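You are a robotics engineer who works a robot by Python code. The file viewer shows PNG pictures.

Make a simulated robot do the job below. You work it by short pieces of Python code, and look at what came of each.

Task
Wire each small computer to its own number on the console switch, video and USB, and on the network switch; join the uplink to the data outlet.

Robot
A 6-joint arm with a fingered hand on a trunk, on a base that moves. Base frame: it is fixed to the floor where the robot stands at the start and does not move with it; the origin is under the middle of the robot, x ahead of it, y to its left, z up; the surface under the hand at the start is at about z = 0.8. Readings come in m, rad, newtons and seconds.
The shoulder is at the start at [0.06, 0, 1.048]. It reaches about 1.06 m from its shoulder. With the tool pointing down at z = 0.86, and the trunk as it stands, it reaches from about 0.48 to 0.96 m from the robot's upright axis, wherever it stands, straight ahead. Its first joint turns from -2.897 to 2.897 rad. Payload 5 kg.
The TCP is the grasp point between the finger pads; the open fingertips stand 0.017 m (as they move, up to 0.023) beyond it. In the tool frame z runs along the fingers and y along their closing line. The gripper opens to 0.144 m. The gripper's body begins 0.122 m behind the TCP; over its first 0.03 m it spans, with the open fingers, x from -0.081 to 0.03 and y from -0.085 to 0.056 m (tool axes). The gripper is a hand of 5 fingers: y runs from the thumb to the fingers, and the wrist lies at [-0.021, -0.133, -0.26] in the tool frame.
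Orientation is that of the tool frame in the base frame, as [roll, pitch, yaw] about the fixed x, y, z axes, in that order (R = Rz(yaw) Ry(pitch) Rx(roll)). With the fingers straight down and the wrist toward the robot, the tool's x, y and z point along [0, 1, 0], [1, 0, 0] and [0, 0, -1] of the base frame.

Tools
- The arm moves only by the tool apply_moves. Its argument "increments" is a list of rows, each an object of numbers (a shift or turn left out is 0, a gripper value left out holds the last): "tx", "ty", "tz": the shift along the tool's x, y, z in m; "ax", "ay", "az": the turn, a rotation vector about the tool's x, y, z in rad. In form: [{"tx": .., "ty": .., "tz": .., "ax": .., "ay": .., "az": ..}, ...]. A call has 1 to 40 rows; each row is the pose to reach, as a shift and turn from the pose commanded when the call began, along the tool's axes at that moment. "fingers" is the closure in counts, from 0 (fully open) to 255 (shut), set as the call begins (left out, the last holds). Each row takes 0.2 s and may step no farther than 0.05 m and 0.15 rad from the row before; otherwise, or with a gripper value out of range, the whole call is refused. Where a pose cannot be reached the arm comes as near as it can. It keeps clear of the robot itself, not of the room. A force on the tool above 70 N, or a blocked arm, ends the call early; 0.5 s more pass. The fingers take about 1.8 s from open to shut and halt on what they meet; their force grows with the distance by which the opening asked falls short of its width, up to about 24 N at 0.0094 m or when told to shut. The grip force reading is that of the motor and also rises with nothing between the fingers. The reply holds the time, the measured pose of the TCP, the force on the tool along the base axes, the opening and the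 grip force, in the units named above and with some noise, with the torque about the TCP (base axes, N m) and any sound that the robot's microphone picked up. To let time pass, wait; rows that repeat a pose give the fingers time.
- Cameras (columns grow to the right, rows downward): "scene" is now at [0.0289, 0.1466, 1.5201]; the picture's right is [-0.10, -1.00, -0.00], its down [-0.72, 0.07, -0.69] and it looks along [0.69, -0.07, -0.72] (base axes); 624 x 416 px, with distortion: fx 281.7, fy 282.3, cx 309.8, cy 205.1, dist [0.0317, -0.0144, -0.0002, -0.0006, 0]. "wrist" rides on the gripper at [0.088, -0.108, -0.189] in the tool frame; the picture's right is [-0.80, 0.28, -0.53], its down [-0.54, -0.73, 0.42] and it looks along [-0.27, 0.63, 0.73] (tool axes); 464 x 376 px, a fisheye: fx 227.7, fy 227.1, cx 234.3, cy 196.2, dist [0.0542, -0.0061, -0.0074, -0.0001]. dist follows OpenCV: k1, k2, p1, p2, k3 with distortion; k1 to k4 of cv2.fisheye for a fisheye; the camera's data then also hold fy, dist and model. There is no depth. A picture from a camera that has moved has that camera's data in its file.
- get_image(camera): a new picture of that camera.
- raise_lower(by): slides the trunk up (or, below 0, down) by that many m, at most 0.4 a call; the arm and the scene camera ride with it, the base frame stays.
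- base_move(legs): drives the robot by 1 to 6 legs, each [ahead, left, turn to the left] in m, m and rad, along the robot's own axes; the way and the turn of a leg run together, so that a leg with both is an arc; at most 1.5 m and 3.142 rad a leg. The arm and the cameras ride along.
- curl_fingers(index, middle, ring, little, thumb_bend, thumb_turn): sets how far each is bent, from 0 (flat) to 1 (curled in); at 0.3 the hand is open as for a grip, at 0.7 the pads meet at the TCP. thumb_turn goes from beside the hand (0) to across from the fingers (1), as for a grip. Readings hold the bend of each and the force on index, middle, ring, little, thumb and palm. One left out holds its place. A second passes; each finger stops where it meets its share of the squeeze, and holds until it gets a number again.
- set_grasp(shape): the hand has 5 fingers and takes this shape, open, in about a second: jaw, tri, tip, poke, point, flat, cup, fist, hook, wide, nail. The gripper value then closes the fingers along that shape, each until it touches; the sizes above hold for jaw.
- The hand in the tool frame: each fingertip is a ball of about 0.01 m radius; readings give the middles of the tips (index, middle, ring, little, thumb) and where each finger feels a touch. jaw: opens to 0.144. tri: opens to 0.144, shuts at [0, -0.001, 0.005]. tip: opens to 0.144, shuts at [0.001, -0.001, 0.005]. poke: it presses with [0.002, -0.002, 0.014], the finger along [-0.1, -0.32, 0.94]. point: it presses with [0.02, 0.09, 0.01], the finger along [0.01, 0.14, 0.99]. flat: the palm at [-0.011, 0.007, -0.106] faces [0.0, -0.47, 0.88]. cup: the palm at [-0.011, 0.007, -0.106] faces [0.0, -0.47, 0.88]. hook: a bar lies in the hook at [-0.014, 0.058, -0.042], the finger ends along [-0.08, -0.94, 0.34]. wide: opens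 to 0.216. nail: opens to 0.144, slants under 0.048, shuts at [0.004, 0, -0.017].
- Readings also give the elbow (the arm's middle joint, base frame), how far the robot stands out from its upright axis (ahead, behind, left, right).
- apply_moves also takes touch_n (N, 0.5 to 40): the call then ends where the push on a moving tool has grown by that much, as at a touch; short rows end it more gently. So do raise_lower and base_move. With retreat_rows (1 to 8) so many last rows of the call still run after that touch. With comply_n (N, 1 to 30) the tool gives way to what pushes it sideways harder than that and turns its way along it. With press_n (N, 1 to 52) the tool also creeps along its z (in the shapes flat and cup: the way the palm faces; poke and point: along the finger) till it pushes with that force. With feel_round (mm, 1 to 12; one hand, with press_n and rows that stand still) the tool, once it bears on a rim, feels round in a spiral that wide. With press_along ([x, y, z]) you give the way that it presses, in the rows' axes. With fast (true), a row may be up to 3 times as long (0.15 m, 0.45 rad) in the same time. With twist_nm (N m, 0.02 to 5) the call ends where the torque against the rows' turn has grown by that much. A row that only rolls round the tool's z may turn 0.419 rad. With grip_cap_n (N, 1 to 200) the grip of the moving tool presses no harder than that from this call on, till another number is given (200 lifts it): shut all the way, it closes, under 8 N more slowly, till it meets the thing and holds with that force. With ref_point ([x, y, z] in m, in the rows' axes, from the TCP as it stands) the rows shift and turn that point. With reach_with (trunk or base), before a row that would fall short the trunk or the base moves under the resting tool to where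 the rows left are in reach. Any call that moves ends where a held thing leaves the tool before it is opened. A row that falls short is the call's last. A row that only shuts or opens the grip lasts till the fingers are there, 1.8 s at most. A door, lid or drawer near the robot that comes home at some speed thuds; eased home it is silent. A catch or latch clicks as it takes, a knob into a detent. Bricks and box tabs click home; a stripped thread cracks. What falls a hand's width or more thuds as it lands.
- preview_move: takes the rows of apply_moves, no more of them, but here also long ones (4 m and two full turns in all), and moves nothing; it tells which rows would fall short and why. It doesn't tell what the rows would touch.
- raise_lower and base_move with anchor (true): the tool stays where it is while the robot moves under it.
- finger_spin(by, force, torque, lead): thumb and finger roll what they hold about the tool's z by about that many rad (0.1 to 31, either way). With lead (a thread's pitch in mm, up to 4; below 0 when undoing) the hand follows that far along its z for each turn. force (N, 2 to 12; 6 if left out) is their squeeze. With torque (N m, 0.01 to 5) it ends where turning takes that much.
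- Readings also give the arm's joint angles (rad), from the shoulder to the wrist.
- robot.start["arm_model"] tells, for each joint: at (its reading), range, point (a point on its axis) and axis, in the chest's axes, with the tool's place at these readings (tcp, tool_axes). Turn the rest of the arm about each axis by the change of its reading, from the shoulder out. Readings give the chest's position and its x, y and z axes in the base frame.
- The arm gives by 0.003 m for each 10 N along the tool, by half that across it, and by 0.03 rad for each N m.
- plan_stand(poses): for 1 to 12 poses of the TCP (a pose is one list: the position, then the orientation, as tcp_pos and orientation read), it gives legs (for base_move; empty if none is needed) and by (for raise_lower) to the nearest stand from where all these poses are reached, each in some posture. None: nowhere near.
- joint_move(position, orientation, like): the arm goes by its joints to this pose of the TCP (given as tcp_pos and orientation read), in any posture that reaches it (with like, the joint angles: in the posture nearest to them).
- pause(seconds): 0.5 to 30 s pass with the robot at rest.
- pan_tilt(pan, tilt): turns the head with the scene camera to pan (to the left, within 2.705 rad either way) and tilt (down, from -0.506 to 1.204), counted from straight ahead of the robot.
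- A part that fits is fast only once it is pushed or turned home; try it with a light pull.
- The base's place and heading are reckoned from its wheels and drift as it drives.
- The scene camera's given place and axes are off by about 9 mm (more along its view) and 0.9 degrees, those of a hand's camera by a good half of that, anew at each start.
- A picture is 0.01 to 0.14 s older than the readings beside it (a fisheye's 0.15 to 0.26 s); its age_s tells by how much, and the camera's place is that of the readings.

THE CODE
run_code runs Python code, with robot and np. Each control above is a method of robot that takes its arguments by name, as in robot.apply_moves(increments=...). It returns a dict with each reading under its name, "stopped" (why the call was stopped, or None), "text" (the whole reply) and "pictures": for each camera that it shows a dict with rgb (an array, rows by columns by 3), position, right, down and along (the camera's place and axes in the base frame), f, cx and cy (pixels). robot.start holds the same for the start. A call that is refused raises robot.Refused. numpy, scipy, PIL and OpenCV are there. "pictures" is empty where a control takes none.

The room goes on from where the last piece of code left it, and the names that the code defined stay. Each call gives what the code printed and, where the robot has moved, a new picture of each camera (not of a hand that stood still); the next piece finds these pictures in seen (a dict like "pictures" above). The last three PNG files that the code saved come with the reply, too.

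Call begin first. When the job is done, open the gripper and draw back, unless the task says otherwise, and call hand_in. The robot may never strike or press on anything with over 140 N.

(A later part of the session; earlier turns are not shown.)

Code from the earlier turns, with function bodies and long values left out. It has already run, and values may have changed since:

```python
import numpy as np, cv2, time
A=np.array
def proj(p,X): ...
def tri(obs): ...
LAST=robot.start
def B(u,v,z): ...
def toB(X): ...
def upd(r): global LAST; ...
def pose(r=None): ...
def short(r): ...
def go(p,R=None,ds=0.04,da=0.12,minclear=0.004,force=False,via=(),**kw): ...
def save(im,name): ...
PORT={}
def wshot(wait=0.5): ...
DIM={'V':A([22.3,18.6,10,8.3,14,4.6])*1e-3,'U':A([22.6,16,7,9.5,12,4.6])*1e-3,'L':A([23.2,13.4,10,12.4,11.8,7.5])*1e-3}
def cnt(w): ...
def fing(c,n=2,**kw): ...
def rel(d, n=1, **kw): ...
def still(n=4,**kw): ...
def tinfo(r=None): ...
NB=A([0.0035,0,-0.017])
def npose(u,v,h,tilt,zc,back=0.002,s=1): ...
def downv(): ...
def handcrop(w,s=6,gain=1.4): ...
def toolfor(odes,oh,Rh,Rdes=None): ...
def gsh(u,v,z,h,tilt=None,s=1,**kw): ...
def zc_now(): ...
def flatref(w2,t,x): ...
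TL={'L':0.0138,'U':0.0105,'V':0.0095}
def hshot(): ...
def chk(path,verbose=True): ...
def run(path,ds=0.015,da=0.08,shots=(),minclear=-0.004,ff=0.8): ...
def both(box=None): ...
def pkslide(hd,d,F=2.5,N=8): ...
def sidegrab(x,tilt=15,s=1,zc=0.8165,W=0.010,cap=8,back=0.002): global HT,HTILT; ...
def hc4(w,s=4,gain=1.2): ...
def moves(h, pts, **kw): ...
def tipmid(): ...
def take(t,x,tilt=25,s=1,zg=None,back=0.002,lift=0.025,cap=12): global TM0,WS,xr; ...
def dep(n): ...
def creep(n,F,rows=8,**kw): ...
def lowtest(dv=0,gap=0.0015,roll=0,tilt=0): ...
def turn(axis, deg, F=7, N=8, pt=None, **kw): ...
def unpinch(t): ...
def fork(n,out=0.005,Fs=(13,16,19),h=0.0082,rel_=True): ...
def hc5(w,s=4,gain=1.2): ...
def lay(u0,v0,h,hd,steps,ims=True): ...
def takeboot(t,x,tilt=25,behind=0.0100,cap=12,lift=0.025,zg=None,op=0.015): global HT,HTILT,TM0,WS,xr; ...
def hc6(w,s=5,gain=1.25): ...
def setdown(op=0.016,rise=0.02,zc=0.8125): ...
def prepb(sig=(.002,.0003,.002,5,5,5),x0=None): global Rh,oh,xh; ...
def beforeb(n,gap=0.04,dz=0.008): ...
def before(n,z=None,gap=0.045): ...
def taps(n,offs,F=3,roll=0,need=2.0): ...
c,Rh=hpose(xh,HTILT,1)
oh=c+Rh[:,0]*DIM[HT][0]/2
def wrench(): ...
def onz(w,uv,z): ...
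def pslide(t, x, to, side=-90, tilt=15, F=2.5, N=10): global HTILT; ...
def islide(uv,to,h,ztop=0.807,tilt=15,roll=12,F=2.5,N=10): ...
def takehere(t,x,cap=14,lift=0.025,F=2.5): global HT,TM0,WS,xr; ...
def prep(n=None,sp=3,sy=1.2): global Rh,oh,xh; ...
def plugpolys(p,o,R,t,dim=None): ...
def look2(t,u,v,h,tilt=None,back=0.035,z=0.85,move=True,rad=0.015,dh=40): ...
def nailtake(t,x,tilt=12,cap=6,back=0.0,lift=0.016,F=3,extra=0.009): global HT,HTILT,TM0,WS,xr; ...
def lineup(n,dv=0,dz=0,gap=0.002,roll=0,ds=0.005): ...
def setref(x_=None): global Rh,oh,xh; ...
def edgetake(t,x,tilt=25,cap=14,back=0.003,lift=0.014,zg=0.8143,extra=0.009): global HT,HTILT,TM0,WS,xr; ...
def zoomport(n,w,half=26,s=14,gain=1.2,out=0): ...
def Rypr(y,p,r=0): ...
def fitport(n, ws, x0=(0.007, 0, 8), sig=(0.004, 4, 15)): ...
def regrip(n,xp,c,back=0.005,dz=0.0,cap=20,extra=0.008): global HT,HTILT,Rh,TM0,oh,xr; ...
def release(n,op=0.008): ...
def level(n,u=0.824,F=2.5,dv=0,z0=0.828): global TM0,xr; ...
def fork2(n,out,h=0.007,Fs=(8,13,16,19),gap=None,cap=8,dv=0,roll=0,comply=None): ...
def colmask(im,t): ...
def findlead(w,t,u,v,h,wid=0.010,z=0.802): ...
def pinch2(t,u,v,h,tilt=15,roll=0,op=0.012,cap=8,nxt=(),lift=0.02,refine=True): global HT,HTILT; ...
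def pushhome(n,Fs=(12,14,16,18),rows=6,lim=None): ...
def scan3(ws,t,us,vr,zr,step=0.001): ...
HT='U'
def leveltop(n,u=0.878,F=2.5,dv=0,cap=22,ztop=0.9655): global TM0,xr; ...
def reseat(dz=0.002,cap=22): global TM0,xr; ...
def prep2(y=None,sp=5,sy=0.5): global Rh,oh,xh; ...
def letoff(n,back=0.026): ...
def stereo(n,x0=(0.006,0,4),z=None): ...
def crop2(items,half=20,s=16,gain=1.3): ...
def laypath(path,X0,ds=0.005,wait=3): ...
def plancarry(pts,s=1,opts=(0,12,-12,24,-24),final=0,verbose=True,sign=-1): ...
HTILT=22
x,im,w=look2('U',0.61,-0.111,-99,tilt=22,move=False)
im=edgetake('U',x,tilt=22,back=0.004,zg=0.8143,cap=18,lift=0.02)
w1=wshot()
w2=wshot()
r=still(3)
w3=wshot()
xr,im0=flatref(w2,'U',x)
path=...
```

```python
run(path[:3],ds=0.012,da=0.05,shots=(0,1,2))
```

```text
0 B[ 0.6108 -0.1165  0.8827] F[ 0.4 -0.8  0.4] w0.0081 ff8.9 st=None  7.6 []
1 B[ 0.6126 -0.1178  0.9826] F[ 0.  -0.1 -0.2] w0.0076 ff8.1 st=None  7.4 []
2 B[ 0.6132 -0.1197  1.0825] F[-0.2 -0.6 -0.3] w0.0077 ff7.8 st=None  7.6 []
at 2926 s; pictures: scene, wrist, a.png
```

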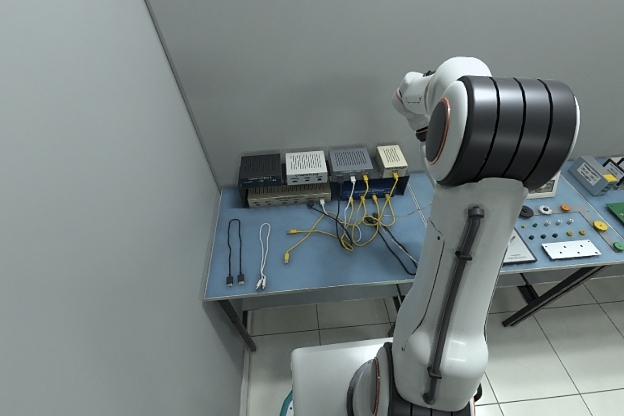

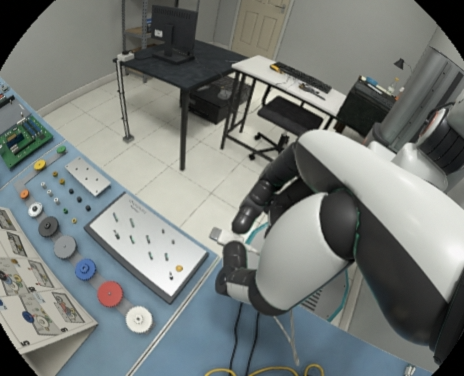

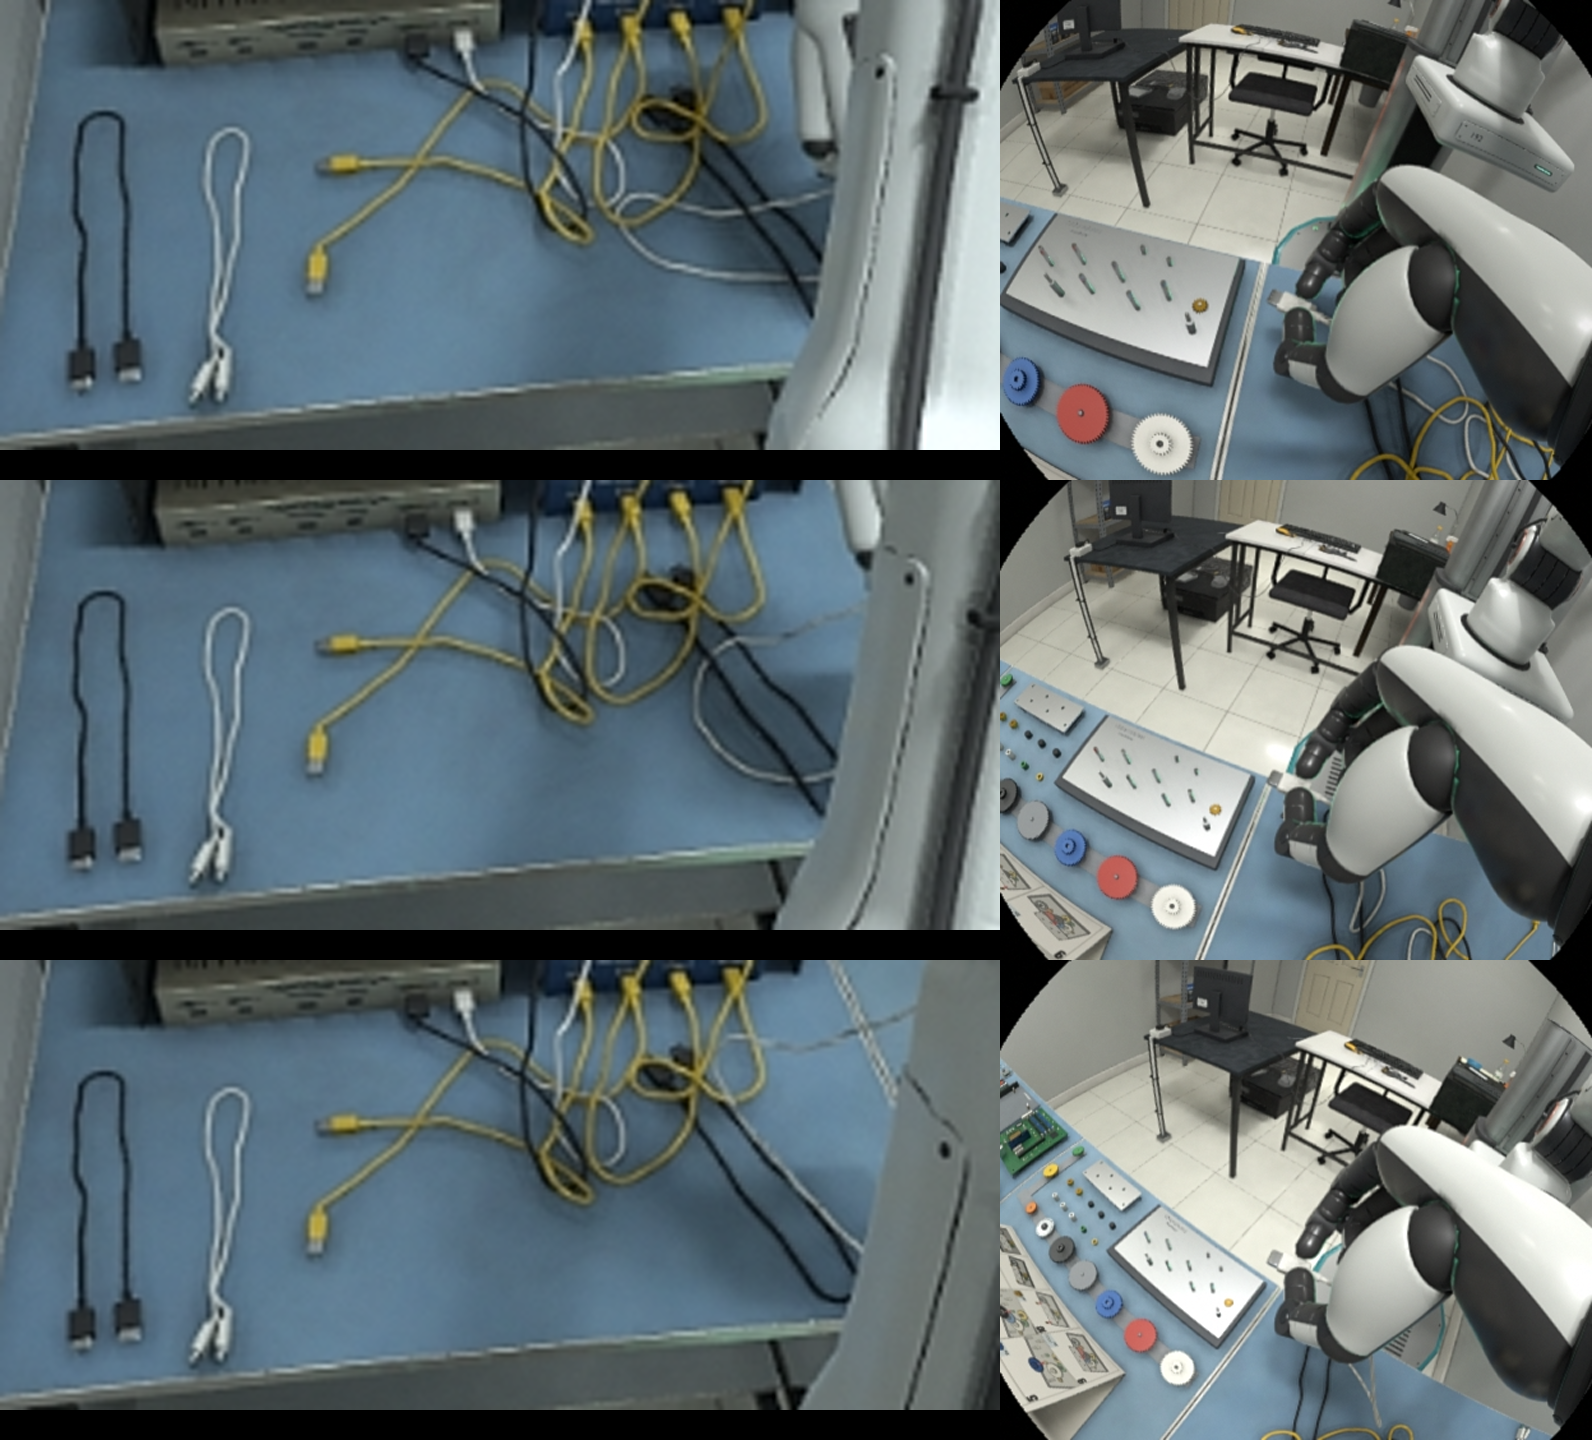

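```python
run(path[3:],ds=0.012,da=0.05,shots=(1,2));print(LAST['joint angles'])
```

```text
0 B[ 0.6143 -0.1112  1.1825] F[ 0.6 -0.2 -0.5] w0.0088 ff9.2 st=None  8.0 []
1 B[ 0.6159 -0.1018  1.2846] F[-0.   0.1 -0.8] w0.0088 ff8.7 st=None  8.2 []
2 B[ 0.6227 -0.0824  1.3629] F[-0.8  0.1 -0.2] w0.0082 ff8.0 st=None  7.6 []
[0.192, -0.084, 0.0, 1.573, -1.344, 1.892, 1.417]
at 2934 s; pictures: scene, wrist, a.png
```

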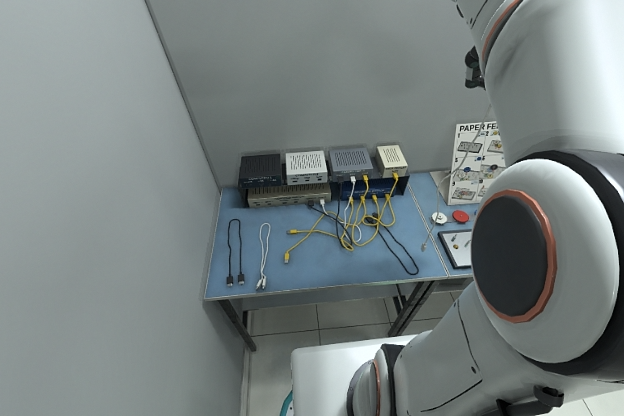

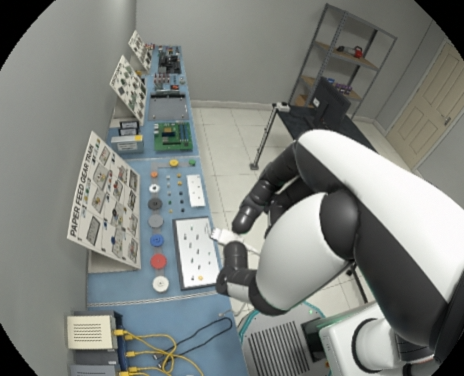

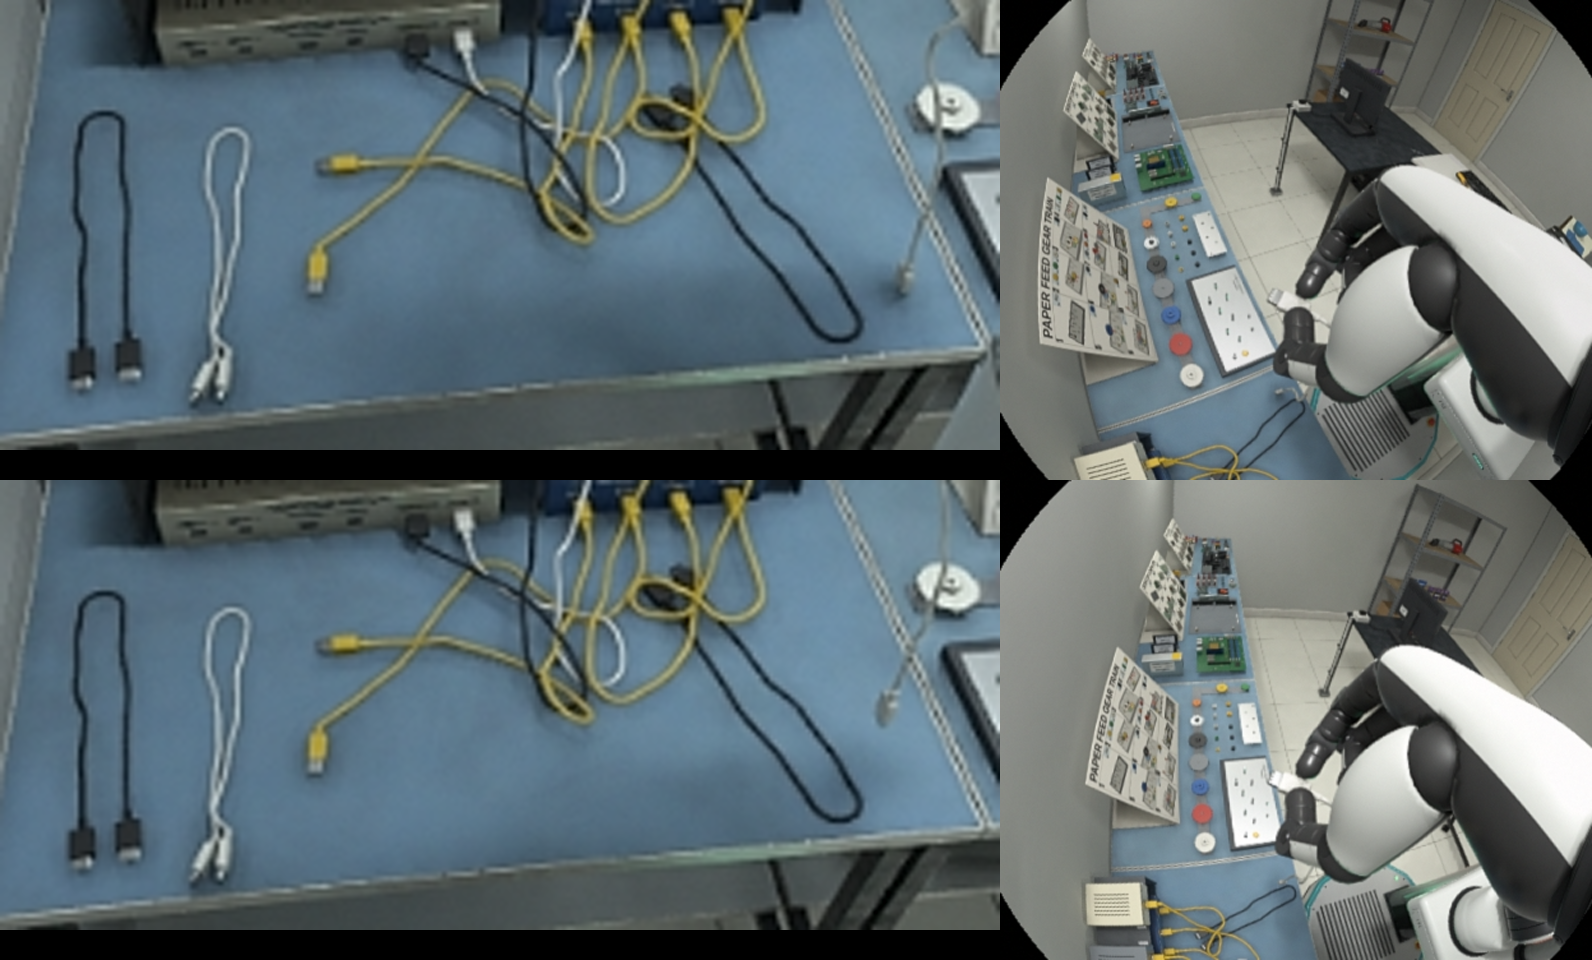

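```python
h_=hshot();print([onz(h_,(423,250),z) for z in (0.86,0.88,0.90)])
path=plancarry([(0.625,0.0,1.37,-20),(0.63,0.10,1.36,-10)],sign=1);print(chk(path))
run(path,ds=0.008,da=0.05);upd(robot.pause(seconds=3));h_=hshot();w=wshot()
save(both(),'a.png')
```

```text
[array([ 0.5786, -0.0756,  0.86  ]), array([ 0.5672, -0.0656,  0.88  ]), array([ 0.5558, -0.0557,  0.9   ])]
plan 0.08 [-0.21 -0.22  0.    1.75 -1.35  1.9   1.48]
True [-0.21 -0.22  0.    1.75 -1.35  1.9   1.48] (0.3172130078013591, 'bwall', 8) 0.06 every row is in reach

True
0 B[ 0.6279 -0.0008  1.3521] F[-0.8 -0.1 -0.1] w0.0082 ff8.3 st=None  7.4 []
1 B[0.6344 0.1009 1.3444] F[ 0.8 -0.6  0.2] w0.0082 ff7.9 st=None  7.6 []
at 2945 s; pictures: scene, wrist, a.png
```

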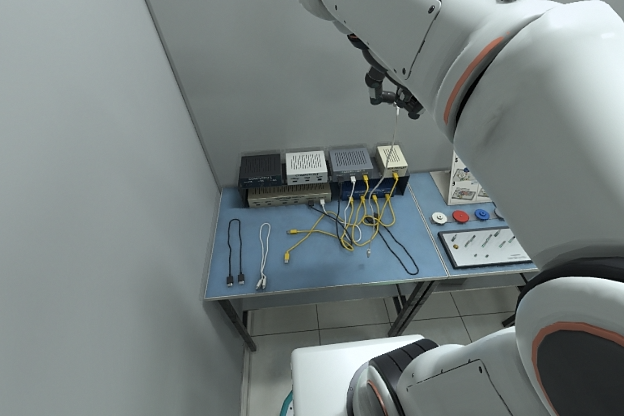

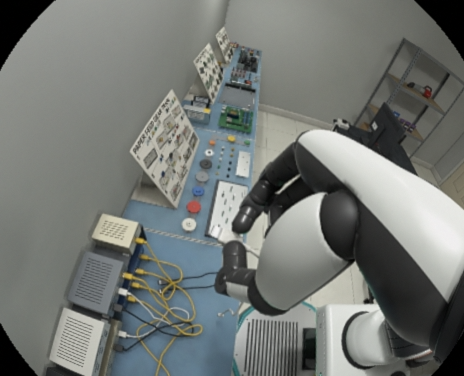

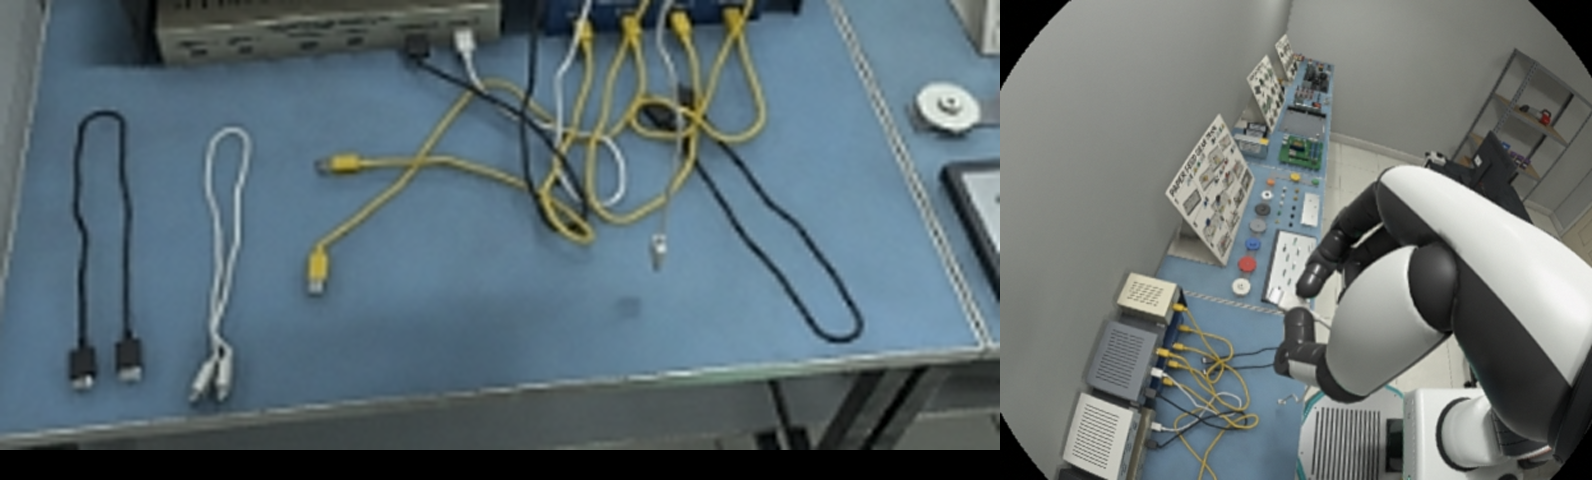

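```python
save(crop2([(h_,(368,252)),(w,(222,313))],half=15,s=20),'a.png')
```

```text
at 2945 s; pictures: a.png
```

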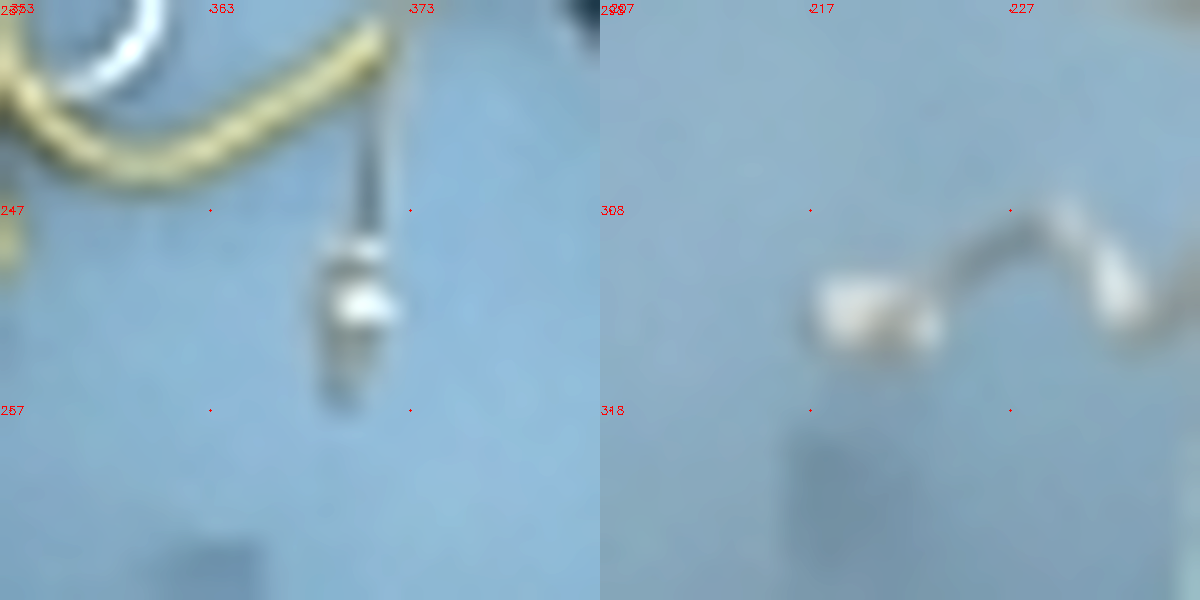

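```python
X,e=tri([(h_,A([370.5,251.8])),(w,A([220.5,313.0]))]);print(toB(X),e);H0=toB(pose()[0]+pose()[1]@NB);print(H0)
off=toB(X)-H0;print(off)
path=plancarry([(0.575-off[0],0.27-off[1],1.355,-10)],sign=1);print(chk(path))
run(path,ds=0.006,da=0.05);upd(robot.pause(seconds=3));h_=hshot();w=wshot()
Xe=B(*(toB(pose()[0]+pose()[1]@NB)+off));c1=proj(h_,Xe[None])[0].astype(int);c2=proj(w,Xe[None])[0].astype(int);print(c1,c2)
save(crop2([(h_,c1),(w,c2)],half=15,s=20),'a.png')
```

```text
[0.5803 0.0971 0.8737] [0.3900291798211378, 0.4081322689874277]
[0.6312 0.1013 1.3614]
[-0.0509 -0.0041 -0.4877]
plan 0.05 [-0.61 -0.02  0.    1.56 -1.54  2.29  1.57]
True [-0.61 -0.02  0.    1.56 -1.54  2.29  1.57] (0.18979162878263628, 'lwall', 10) 0.07 every row is in reach

True
0 B[0.6284 0.2734 1.3371] F[ 0.2  0.3 -0.2] w0.0081 ff7.9 st=None  7.7 []
[315 259] [220 312]
at 2955 s; pictures: scene, wrist, a.png
```

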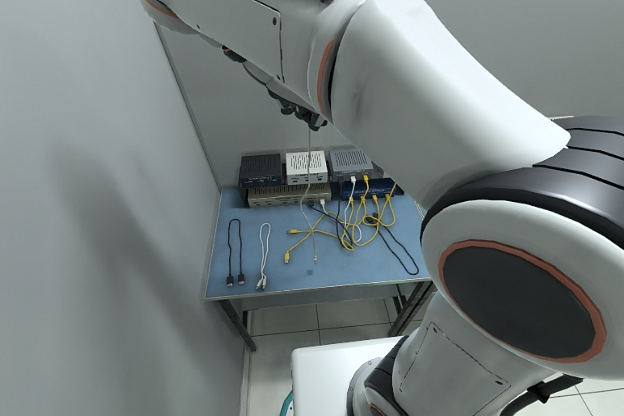

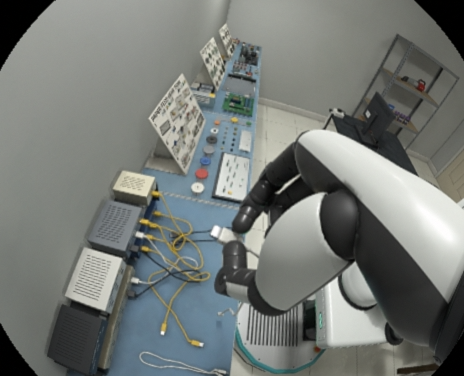

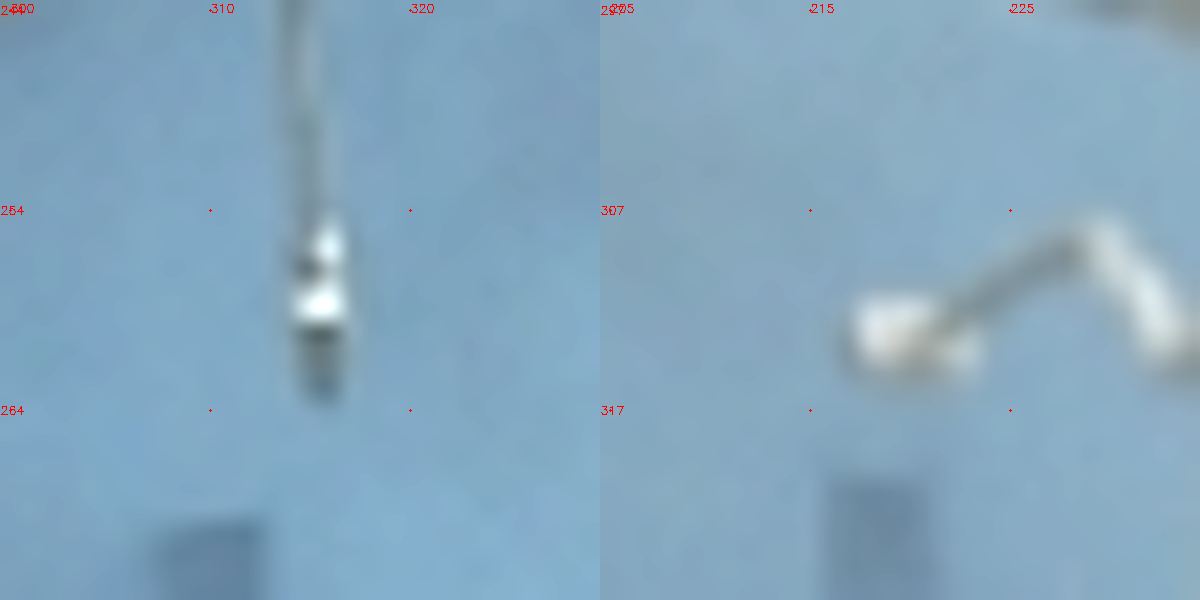

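```python
H0=toB(pose()[0]+pose()[1]@NB)
steps=[(0,1.328),(0.004,1.319),(0.03,1.314),(0.06,1.305),(0.09,1.285),(0.11,1.255)]
path=[npose(H0[0]+0.06*s_,H0[1]-s_,-10,HTILT,z,back=0) for s_,z in steps];print(chk(path))
im=laypath(path,(0.575,0.255,0.81),wait=1);save(im,'a.png')
```

```text
True [-0.37 -0.16  0.    1.95 -1.29  1.78  1.83] (0.18996839967274437, 'lwall', 10) 0.1 every row is in reach

True
0.0082 ff[7.0, 0.0, 0.0, 0.0, 6.9, 0.0] tipI[0.0044, 0.014, -0.0148] tipT[0.004, -0.0163, -0.0173] touchI[0.0002, 0.0062, -0.008] touchT[-0.0014, -0.0085, -0.0067]
at 2967 s; pictures: scene, wrist, a.png
```

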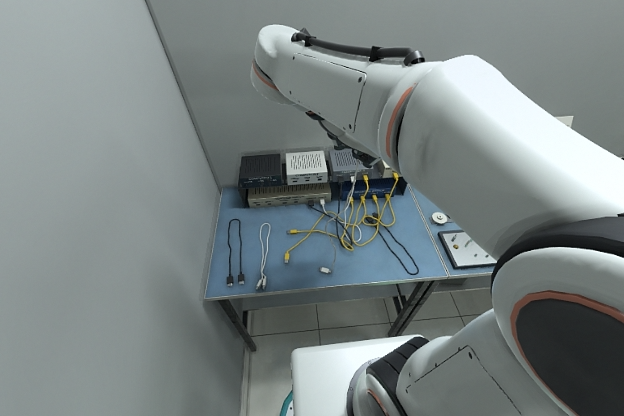

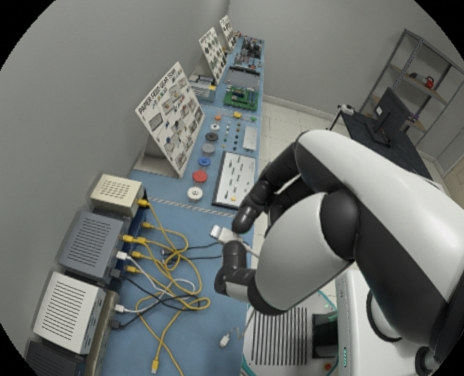

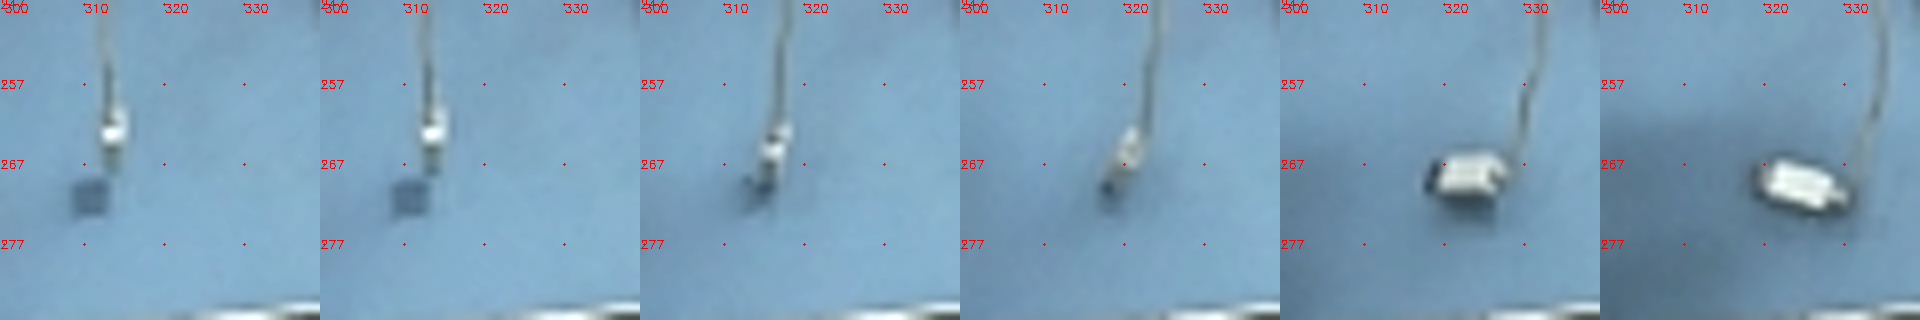

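```python
path=plancarry([(0.67,0.16,1.20,-10),(0.73,0.19,1.11,-5),(0.77,0.25,1.02,0),(0.795,0.32,0.92,0),(0.805,0.335,0.85,0)],sign=1);print(chk(path))
run(path,ds=0.01,da=0.05,shots=(1,3,4));print(LAST['joint angles'])
```

```text
plan 0.22 [-0.52  0.9   0.    1.55 -1.24  1.18  2.55]
True [-0.52  0.9   0.    1.55 -1.24  1.18  2.55] (0.05022021354377761, 'rack', 1) 0.06 every row is in reach

True
0 B[0.6715 0.1584 1.1823] F[ 0.2 -0.5  0.5] w0.0082 ff8.2 st=None  7.1 []
1 B[0.7326 0.1887 1.0952] F[ 1.4  0.1 -0.3] w0.0082 ff8.0 st=None  7.0 []
2 B[0.7737 0.2514 1.0008] F[0.7 0.4 0.1] w0.0082 ff8.0 st=None  6.9 []
3 B[0.7967 0.3204 0.902 ] F[ 0.  -0.1  0.2] w0.0090 ff8.2 st=None  7.2 []
4 B[0.8096 0.3343 0.8351] F[-0.1  0.2 -0.1] w0.0086 ff7.5 st=None  7.3 []
[-0.515, 0.89, 0.0, 1.553, -1.239, 1.176, 2.546]
at 2982 s; pictures: scene, wrist, a.png
```

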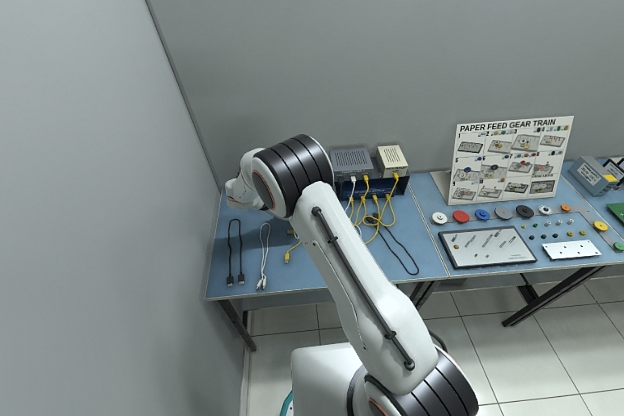

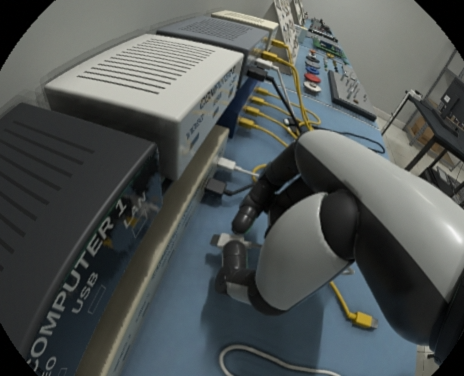

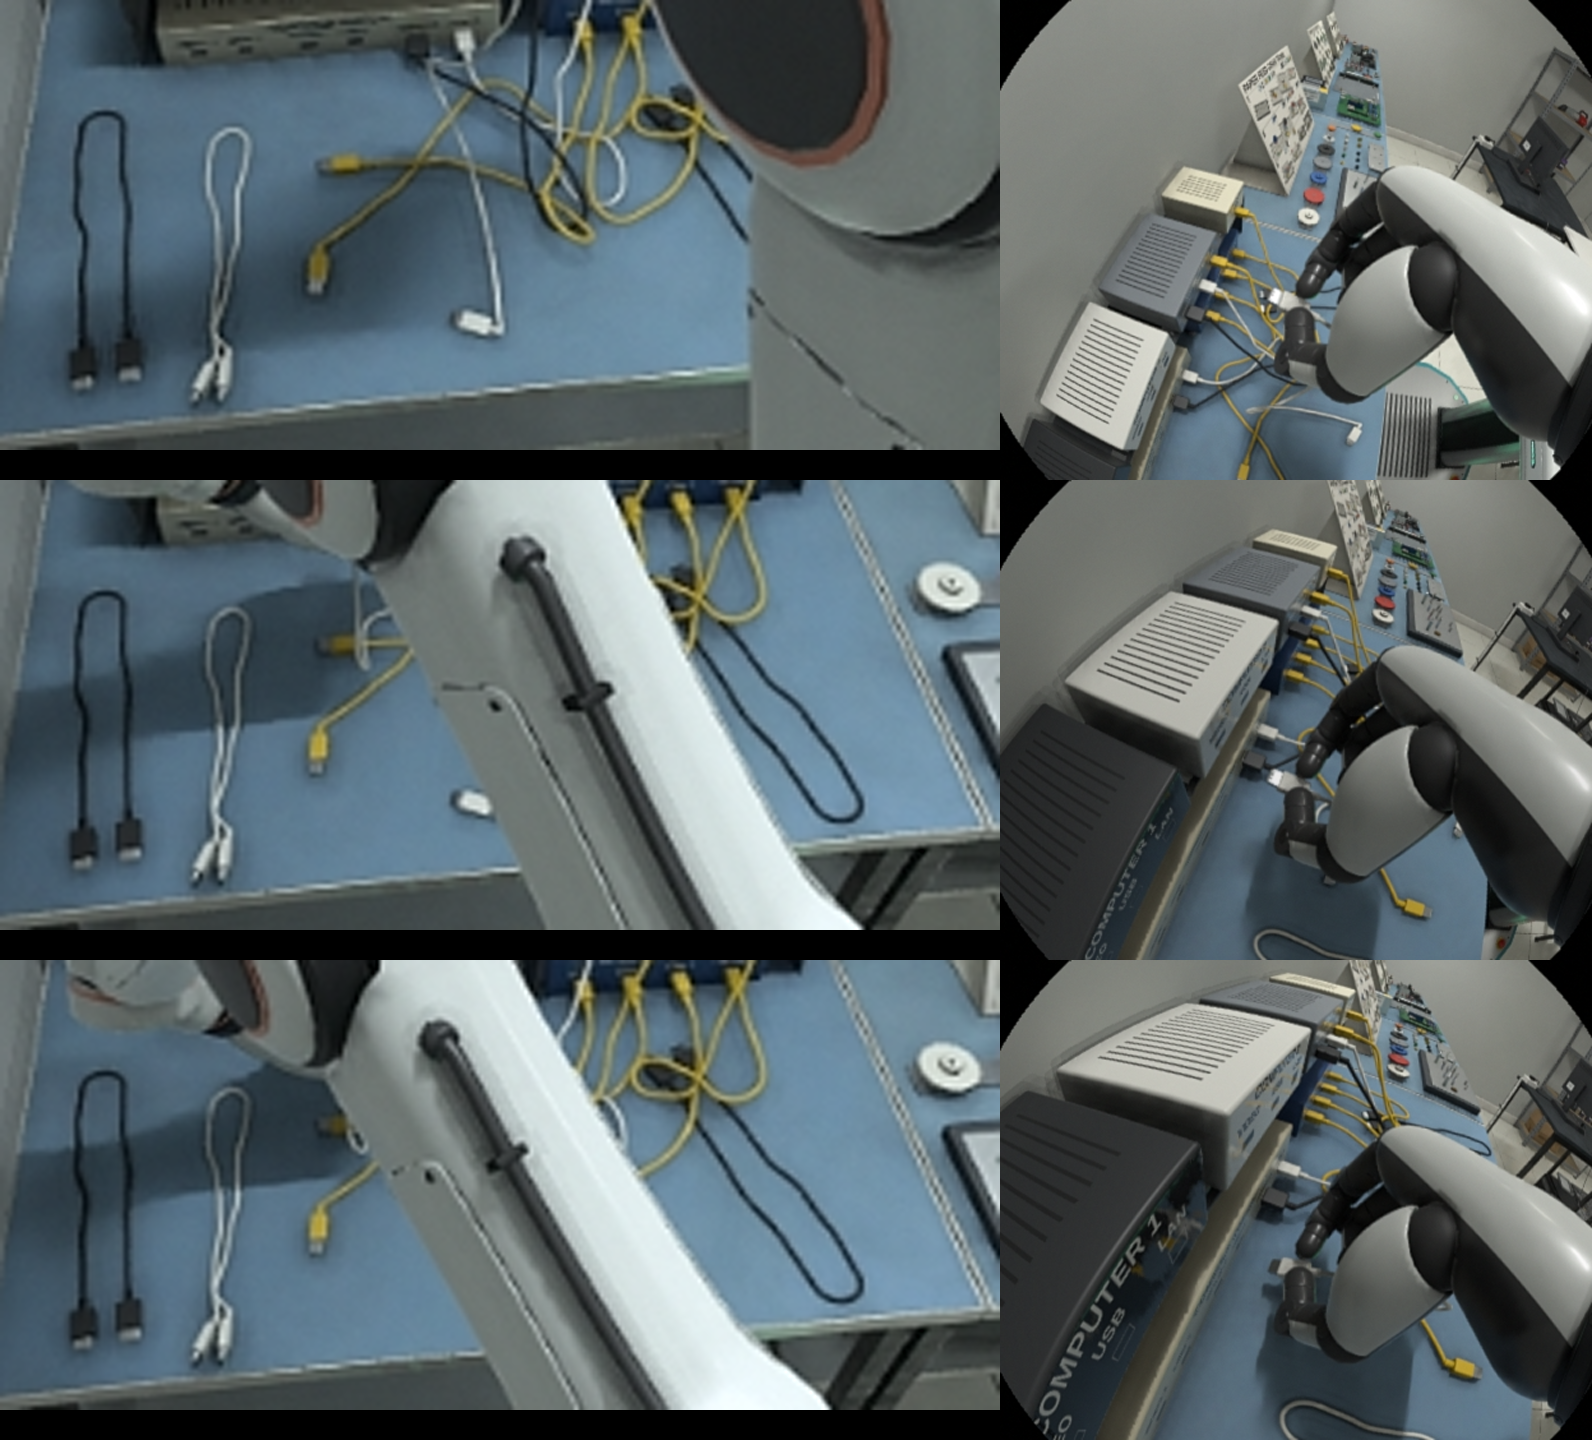

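```python
w=wshot();wplus=w;Pplus=pose()
ims=[]
for nn in ('K3V','K3U'):
    xp,c,im=fitport(nn,[w],x0=(0.0015,0,0));ims.append(zoomport(nn,w,out=0.0012,half=18,s=13))
ims.append(cv2.resize(prep2(),ims[0].shape[:2]));save(np.hstack(ims),'a.png');print(xr)
```

```text
out 0.7 yaw -1.9 pitch 0.9 [0.1 0.5 0.7] centre [0.8507 0.262  0.8193]
out 0.3 yaw 3.2 pitch 1.9 [0.2 1.7 1.8] centre [0.8509 0.2165 0.8191]
hand [ 0.001   0.0001 -0.0008 -1.1653 12.3285  0.0132] ref [ 0.0051  0.0001 -0.0048 -1.3719  0.2584  0.115 ] w 0.0086 ff[7.3, 0.0, 0.1, 0.0, 7.1, 0.0] tipI[0.0041, 0.0153, -0.0161] tipT[0.0021, -0.017, -0.0176] touchI[-0.0026, 0.0082, -0.0073] touchT[-0.002, -0.0081, -0.0073]
[ 0.0051  0.0001 -0.0048 -1.3719  0.2584  0.115 ]
at 2983 s; pictures: scene, wrist, a.png
```

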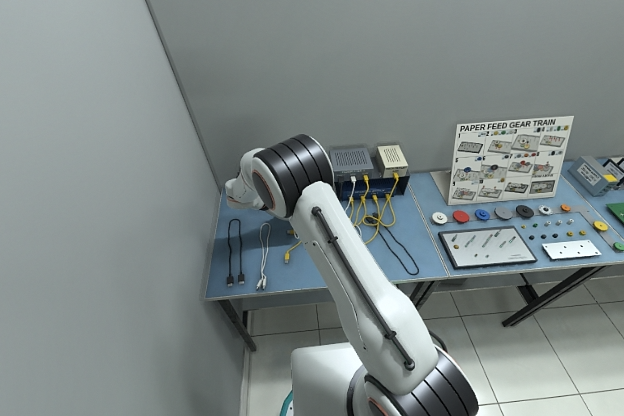

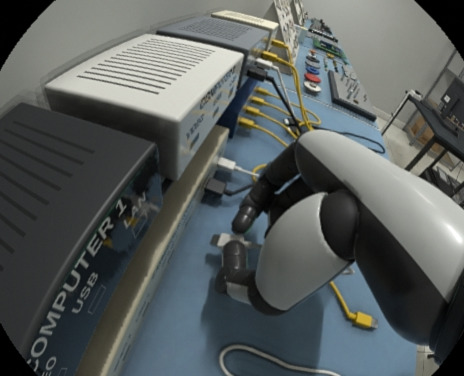

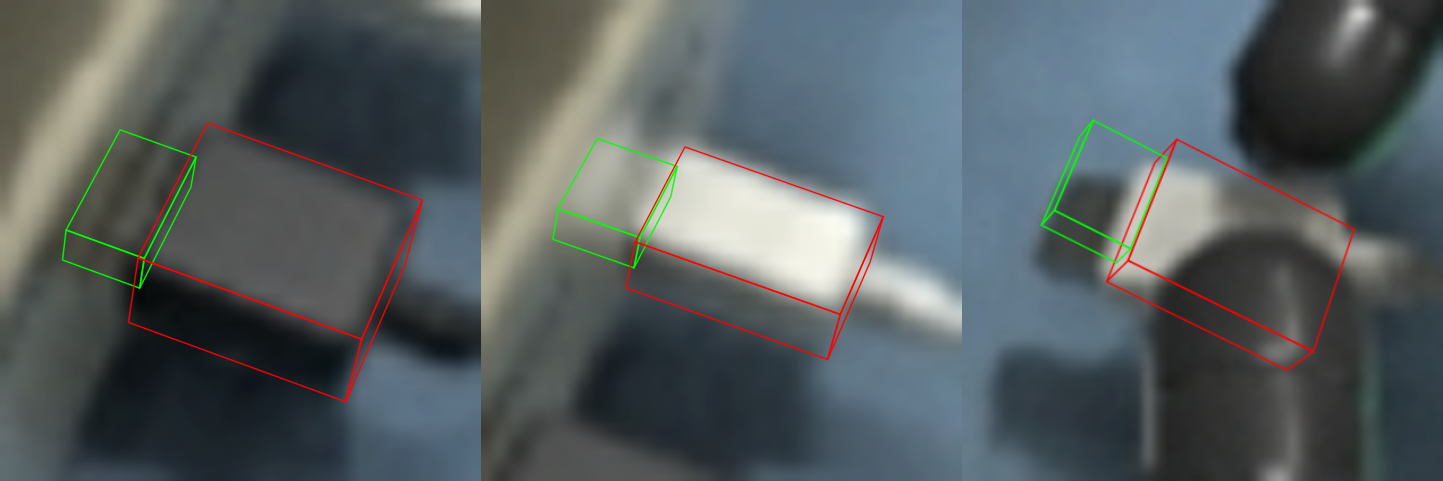

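```python
gsh(0.815,0.342,0.832,0,ds=0.006);setdown(op=0.022,rise=0.025,zc=0.8145)
rel([-0.03,0,0.008],n=3);x,im,w=look2('U',0.819,0.342,0,move=False);save(im,'a.png')
```

```text
set zc 0.8171 ff[6.9, 0.0, 0.1, 0.0, 6.8, 0.0] tipI[0.0041, 0.0153, -0.0161] tipT[0.0027, -0.0158, -0.0179] touchI[-0.0018, 0.0084, -0.0067] touchT[-0.0017, -0.0079, -0.0064]
plug [0.8178 0.341  6.5805] coarse [0.818 0.34  4.   ] 0.92
at 2992 s; pictures: scene, wrist, a.png
```

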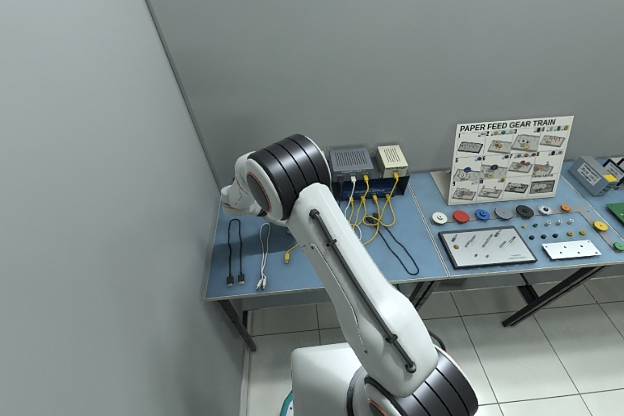

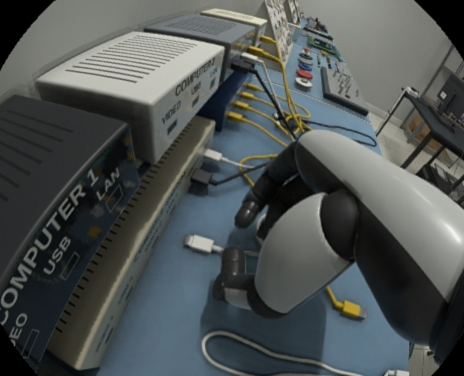

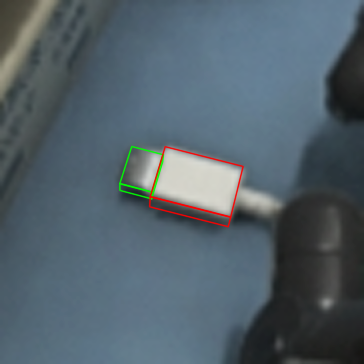

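```python
xplus=x.copy();gsh(0.72,0.33,0.97,0)
x,im,w=look2('U',0.818,0.341,6,tilt=25);print(x-xplus,LAST['joint angles']);save(im,'a.png')
```

```text
jmove B[0.8272 0.278  1.032 ] F[-0.4  0.1  0.5] w0.0237 ff0.1 st=None  [-0.412, 0.471, 0.0, 1.71, 2.555, -1.201, -0.246]
plug [0.8179 0.3409 6.7009] coarse [0.818 0.34  2.   ] 0.93
[ 0.0002 -0.0002  0.1204] [-0.546, 0.817, 0.0, 1.726, 2.356, -1.054, 0.148]
at 3003 s; pictures: scene, wrist, a.png
```

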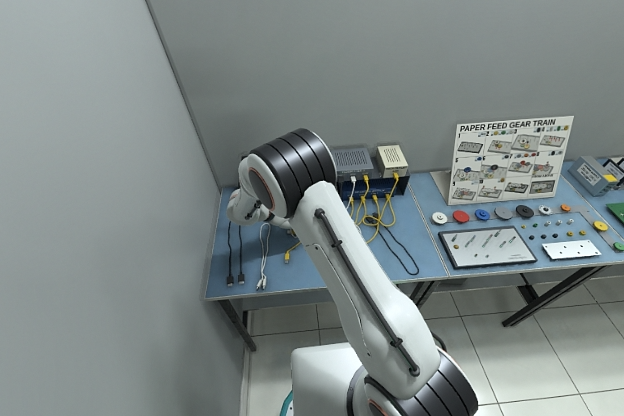

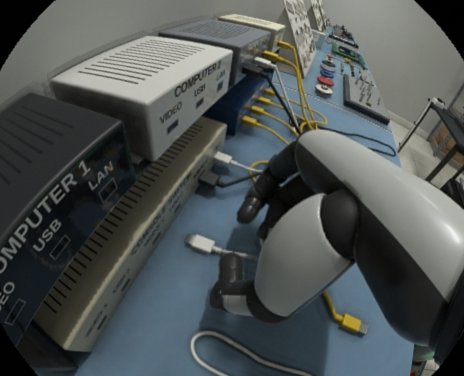

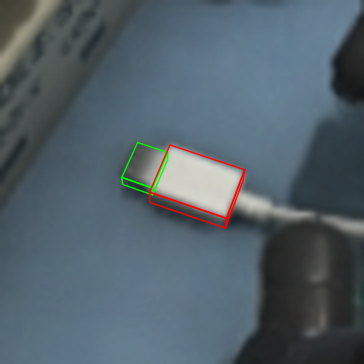

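```python
n='K2U';im=edgetake('U',x,tilt=25,back=0.0045,zg=0.8143,cap=18,lift=0.008)
setref([xr[0],xr[1],xr[2],xr[3],0,0]);im2=prep2();save(np.hstack([im,cv2.resize(im2,(360,360))]),'a.png')
```

```text
down zc 0.8120 ff[2.1, 0.0, 0.0, 0.0, 0.1, 0.1] tipI[0.0044, 0.0231, -0.0159] tipT[0.0024, -0.0243, -0.0185] touchI[-0.0029, 0.0163, -0.0068] touchTNone
zc 0.8142
shut zc 0.8148 B[0.8178 0.3373 0.7979] F[-0.2  0.5  2.8] w0.0065 ff18.2 st=None  ff[16.0, 0.0, 0.1, 0.0, 16.2, 0.0] tipI[0.006, 0.0129, -0.015] tipT[0.0024, -0.018, -0.0167] touchI[0.0002, 0.0069, -0.0071] touchT[-0.0029, -0.0102, -0.0066]
up B[0.8173 0.3389 0.8055] F[-0.4 -0.   0.3] w0.0057 ff7.9 st=None  ff[8.2, 0.0, 0.0, 0.0, 8.4, 0.1] tipI[0.0036, 0.0131, -0.0153] tipT[0.002, -0.0185, -0.0174] touchI[-0.0007, 0.0063, -0.0071] touchT[-0.0032, -0.0094, -0.0068]
flatref [ 0.0037 -0.0016 -0.0056  3.6791  0.1581 -0.1078]
hand [ 0.0027 -0.0016 -0.005   3.4075  2.2528  0.0642] ref [ 0.0037 -0.0016 -0.0056  3.6791  0.1581 -0.1078] w 0.0057 ff[8.2, 0.1, 0.0, 0.1, 8.3, 0.0] tipI[0.0036, 0.0131, -0.0153] tipT[0.002, -0.0185, -0.0174] touchI[-0.0007, 0.0058, -0.0067] touchT[-0.0036, -0.0105, -0.0073]
at 3016 s; pictures: scene, wrist, a.png
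```

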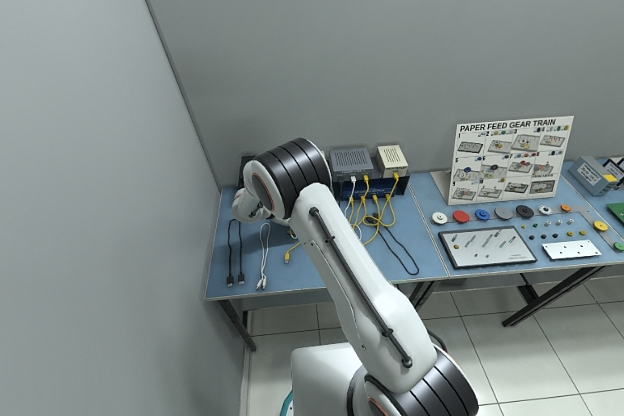

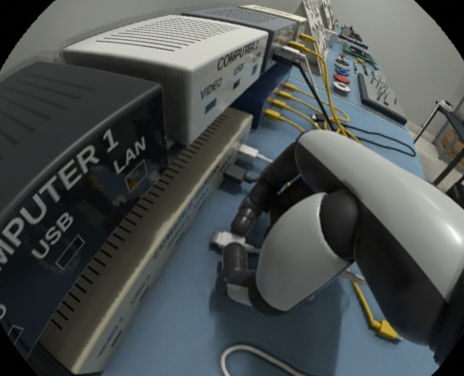

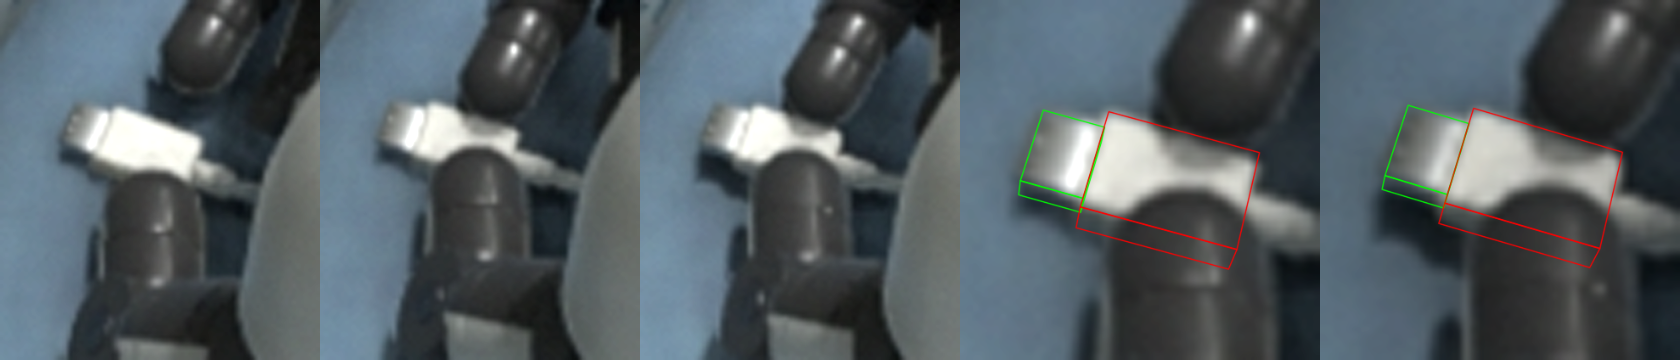

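```python
p,R=toolfor(PORT[n]+B(-TL[HT]-0.014,0,0),oh,Rh);go(p,R,ds=0.005,minclear=-0.004);im=prep2()
lineup(n,0,0,roll=-1);d,w,r=creep(n,3,rows=10);save(np.hstack([im,cv2.resize(zoomport(n,w,out=TL[HT]-d[0]/1000,s=10),im.shape[:2])]),'a.png')
```

```text
hand [ 0.0031 -0.0016 -0.0044  3.6876 -2.277   0.0076] ref [ 0.0037 -0.0016 -0.0056  3.6791  0.1581 -0.1078] w 0.0051 ff[8.6, 0.0, 0.1, 0.0, 8.5, 0.0] tipI[0.0055, 0.0129, -0.015] tipT[0.002, -0.0185, -0.0174] touchI[0.0003, 0.0065, -0.0075] touchT[-0.0024, -0.0099, -0.0067]
align corr mm [ 2.6  1.5 -0.2]
creep 3 N depth [ 2.8 -0.8  1.6] F [-2.9 -0.1 -0.1] ff[17.0, 0.0, 0.0, 0.0, 17.3, 0.1] tipI[0.0042, 0.0129, -0.0152] tipT[0.0009, -0.0178, -0.017] touchI[-0.0021, 0.0062, -0.0058] touchT[-0.004, -0.0092, -0.0059] []
at 3027 s; pictures: scene, wrist, a.png
```

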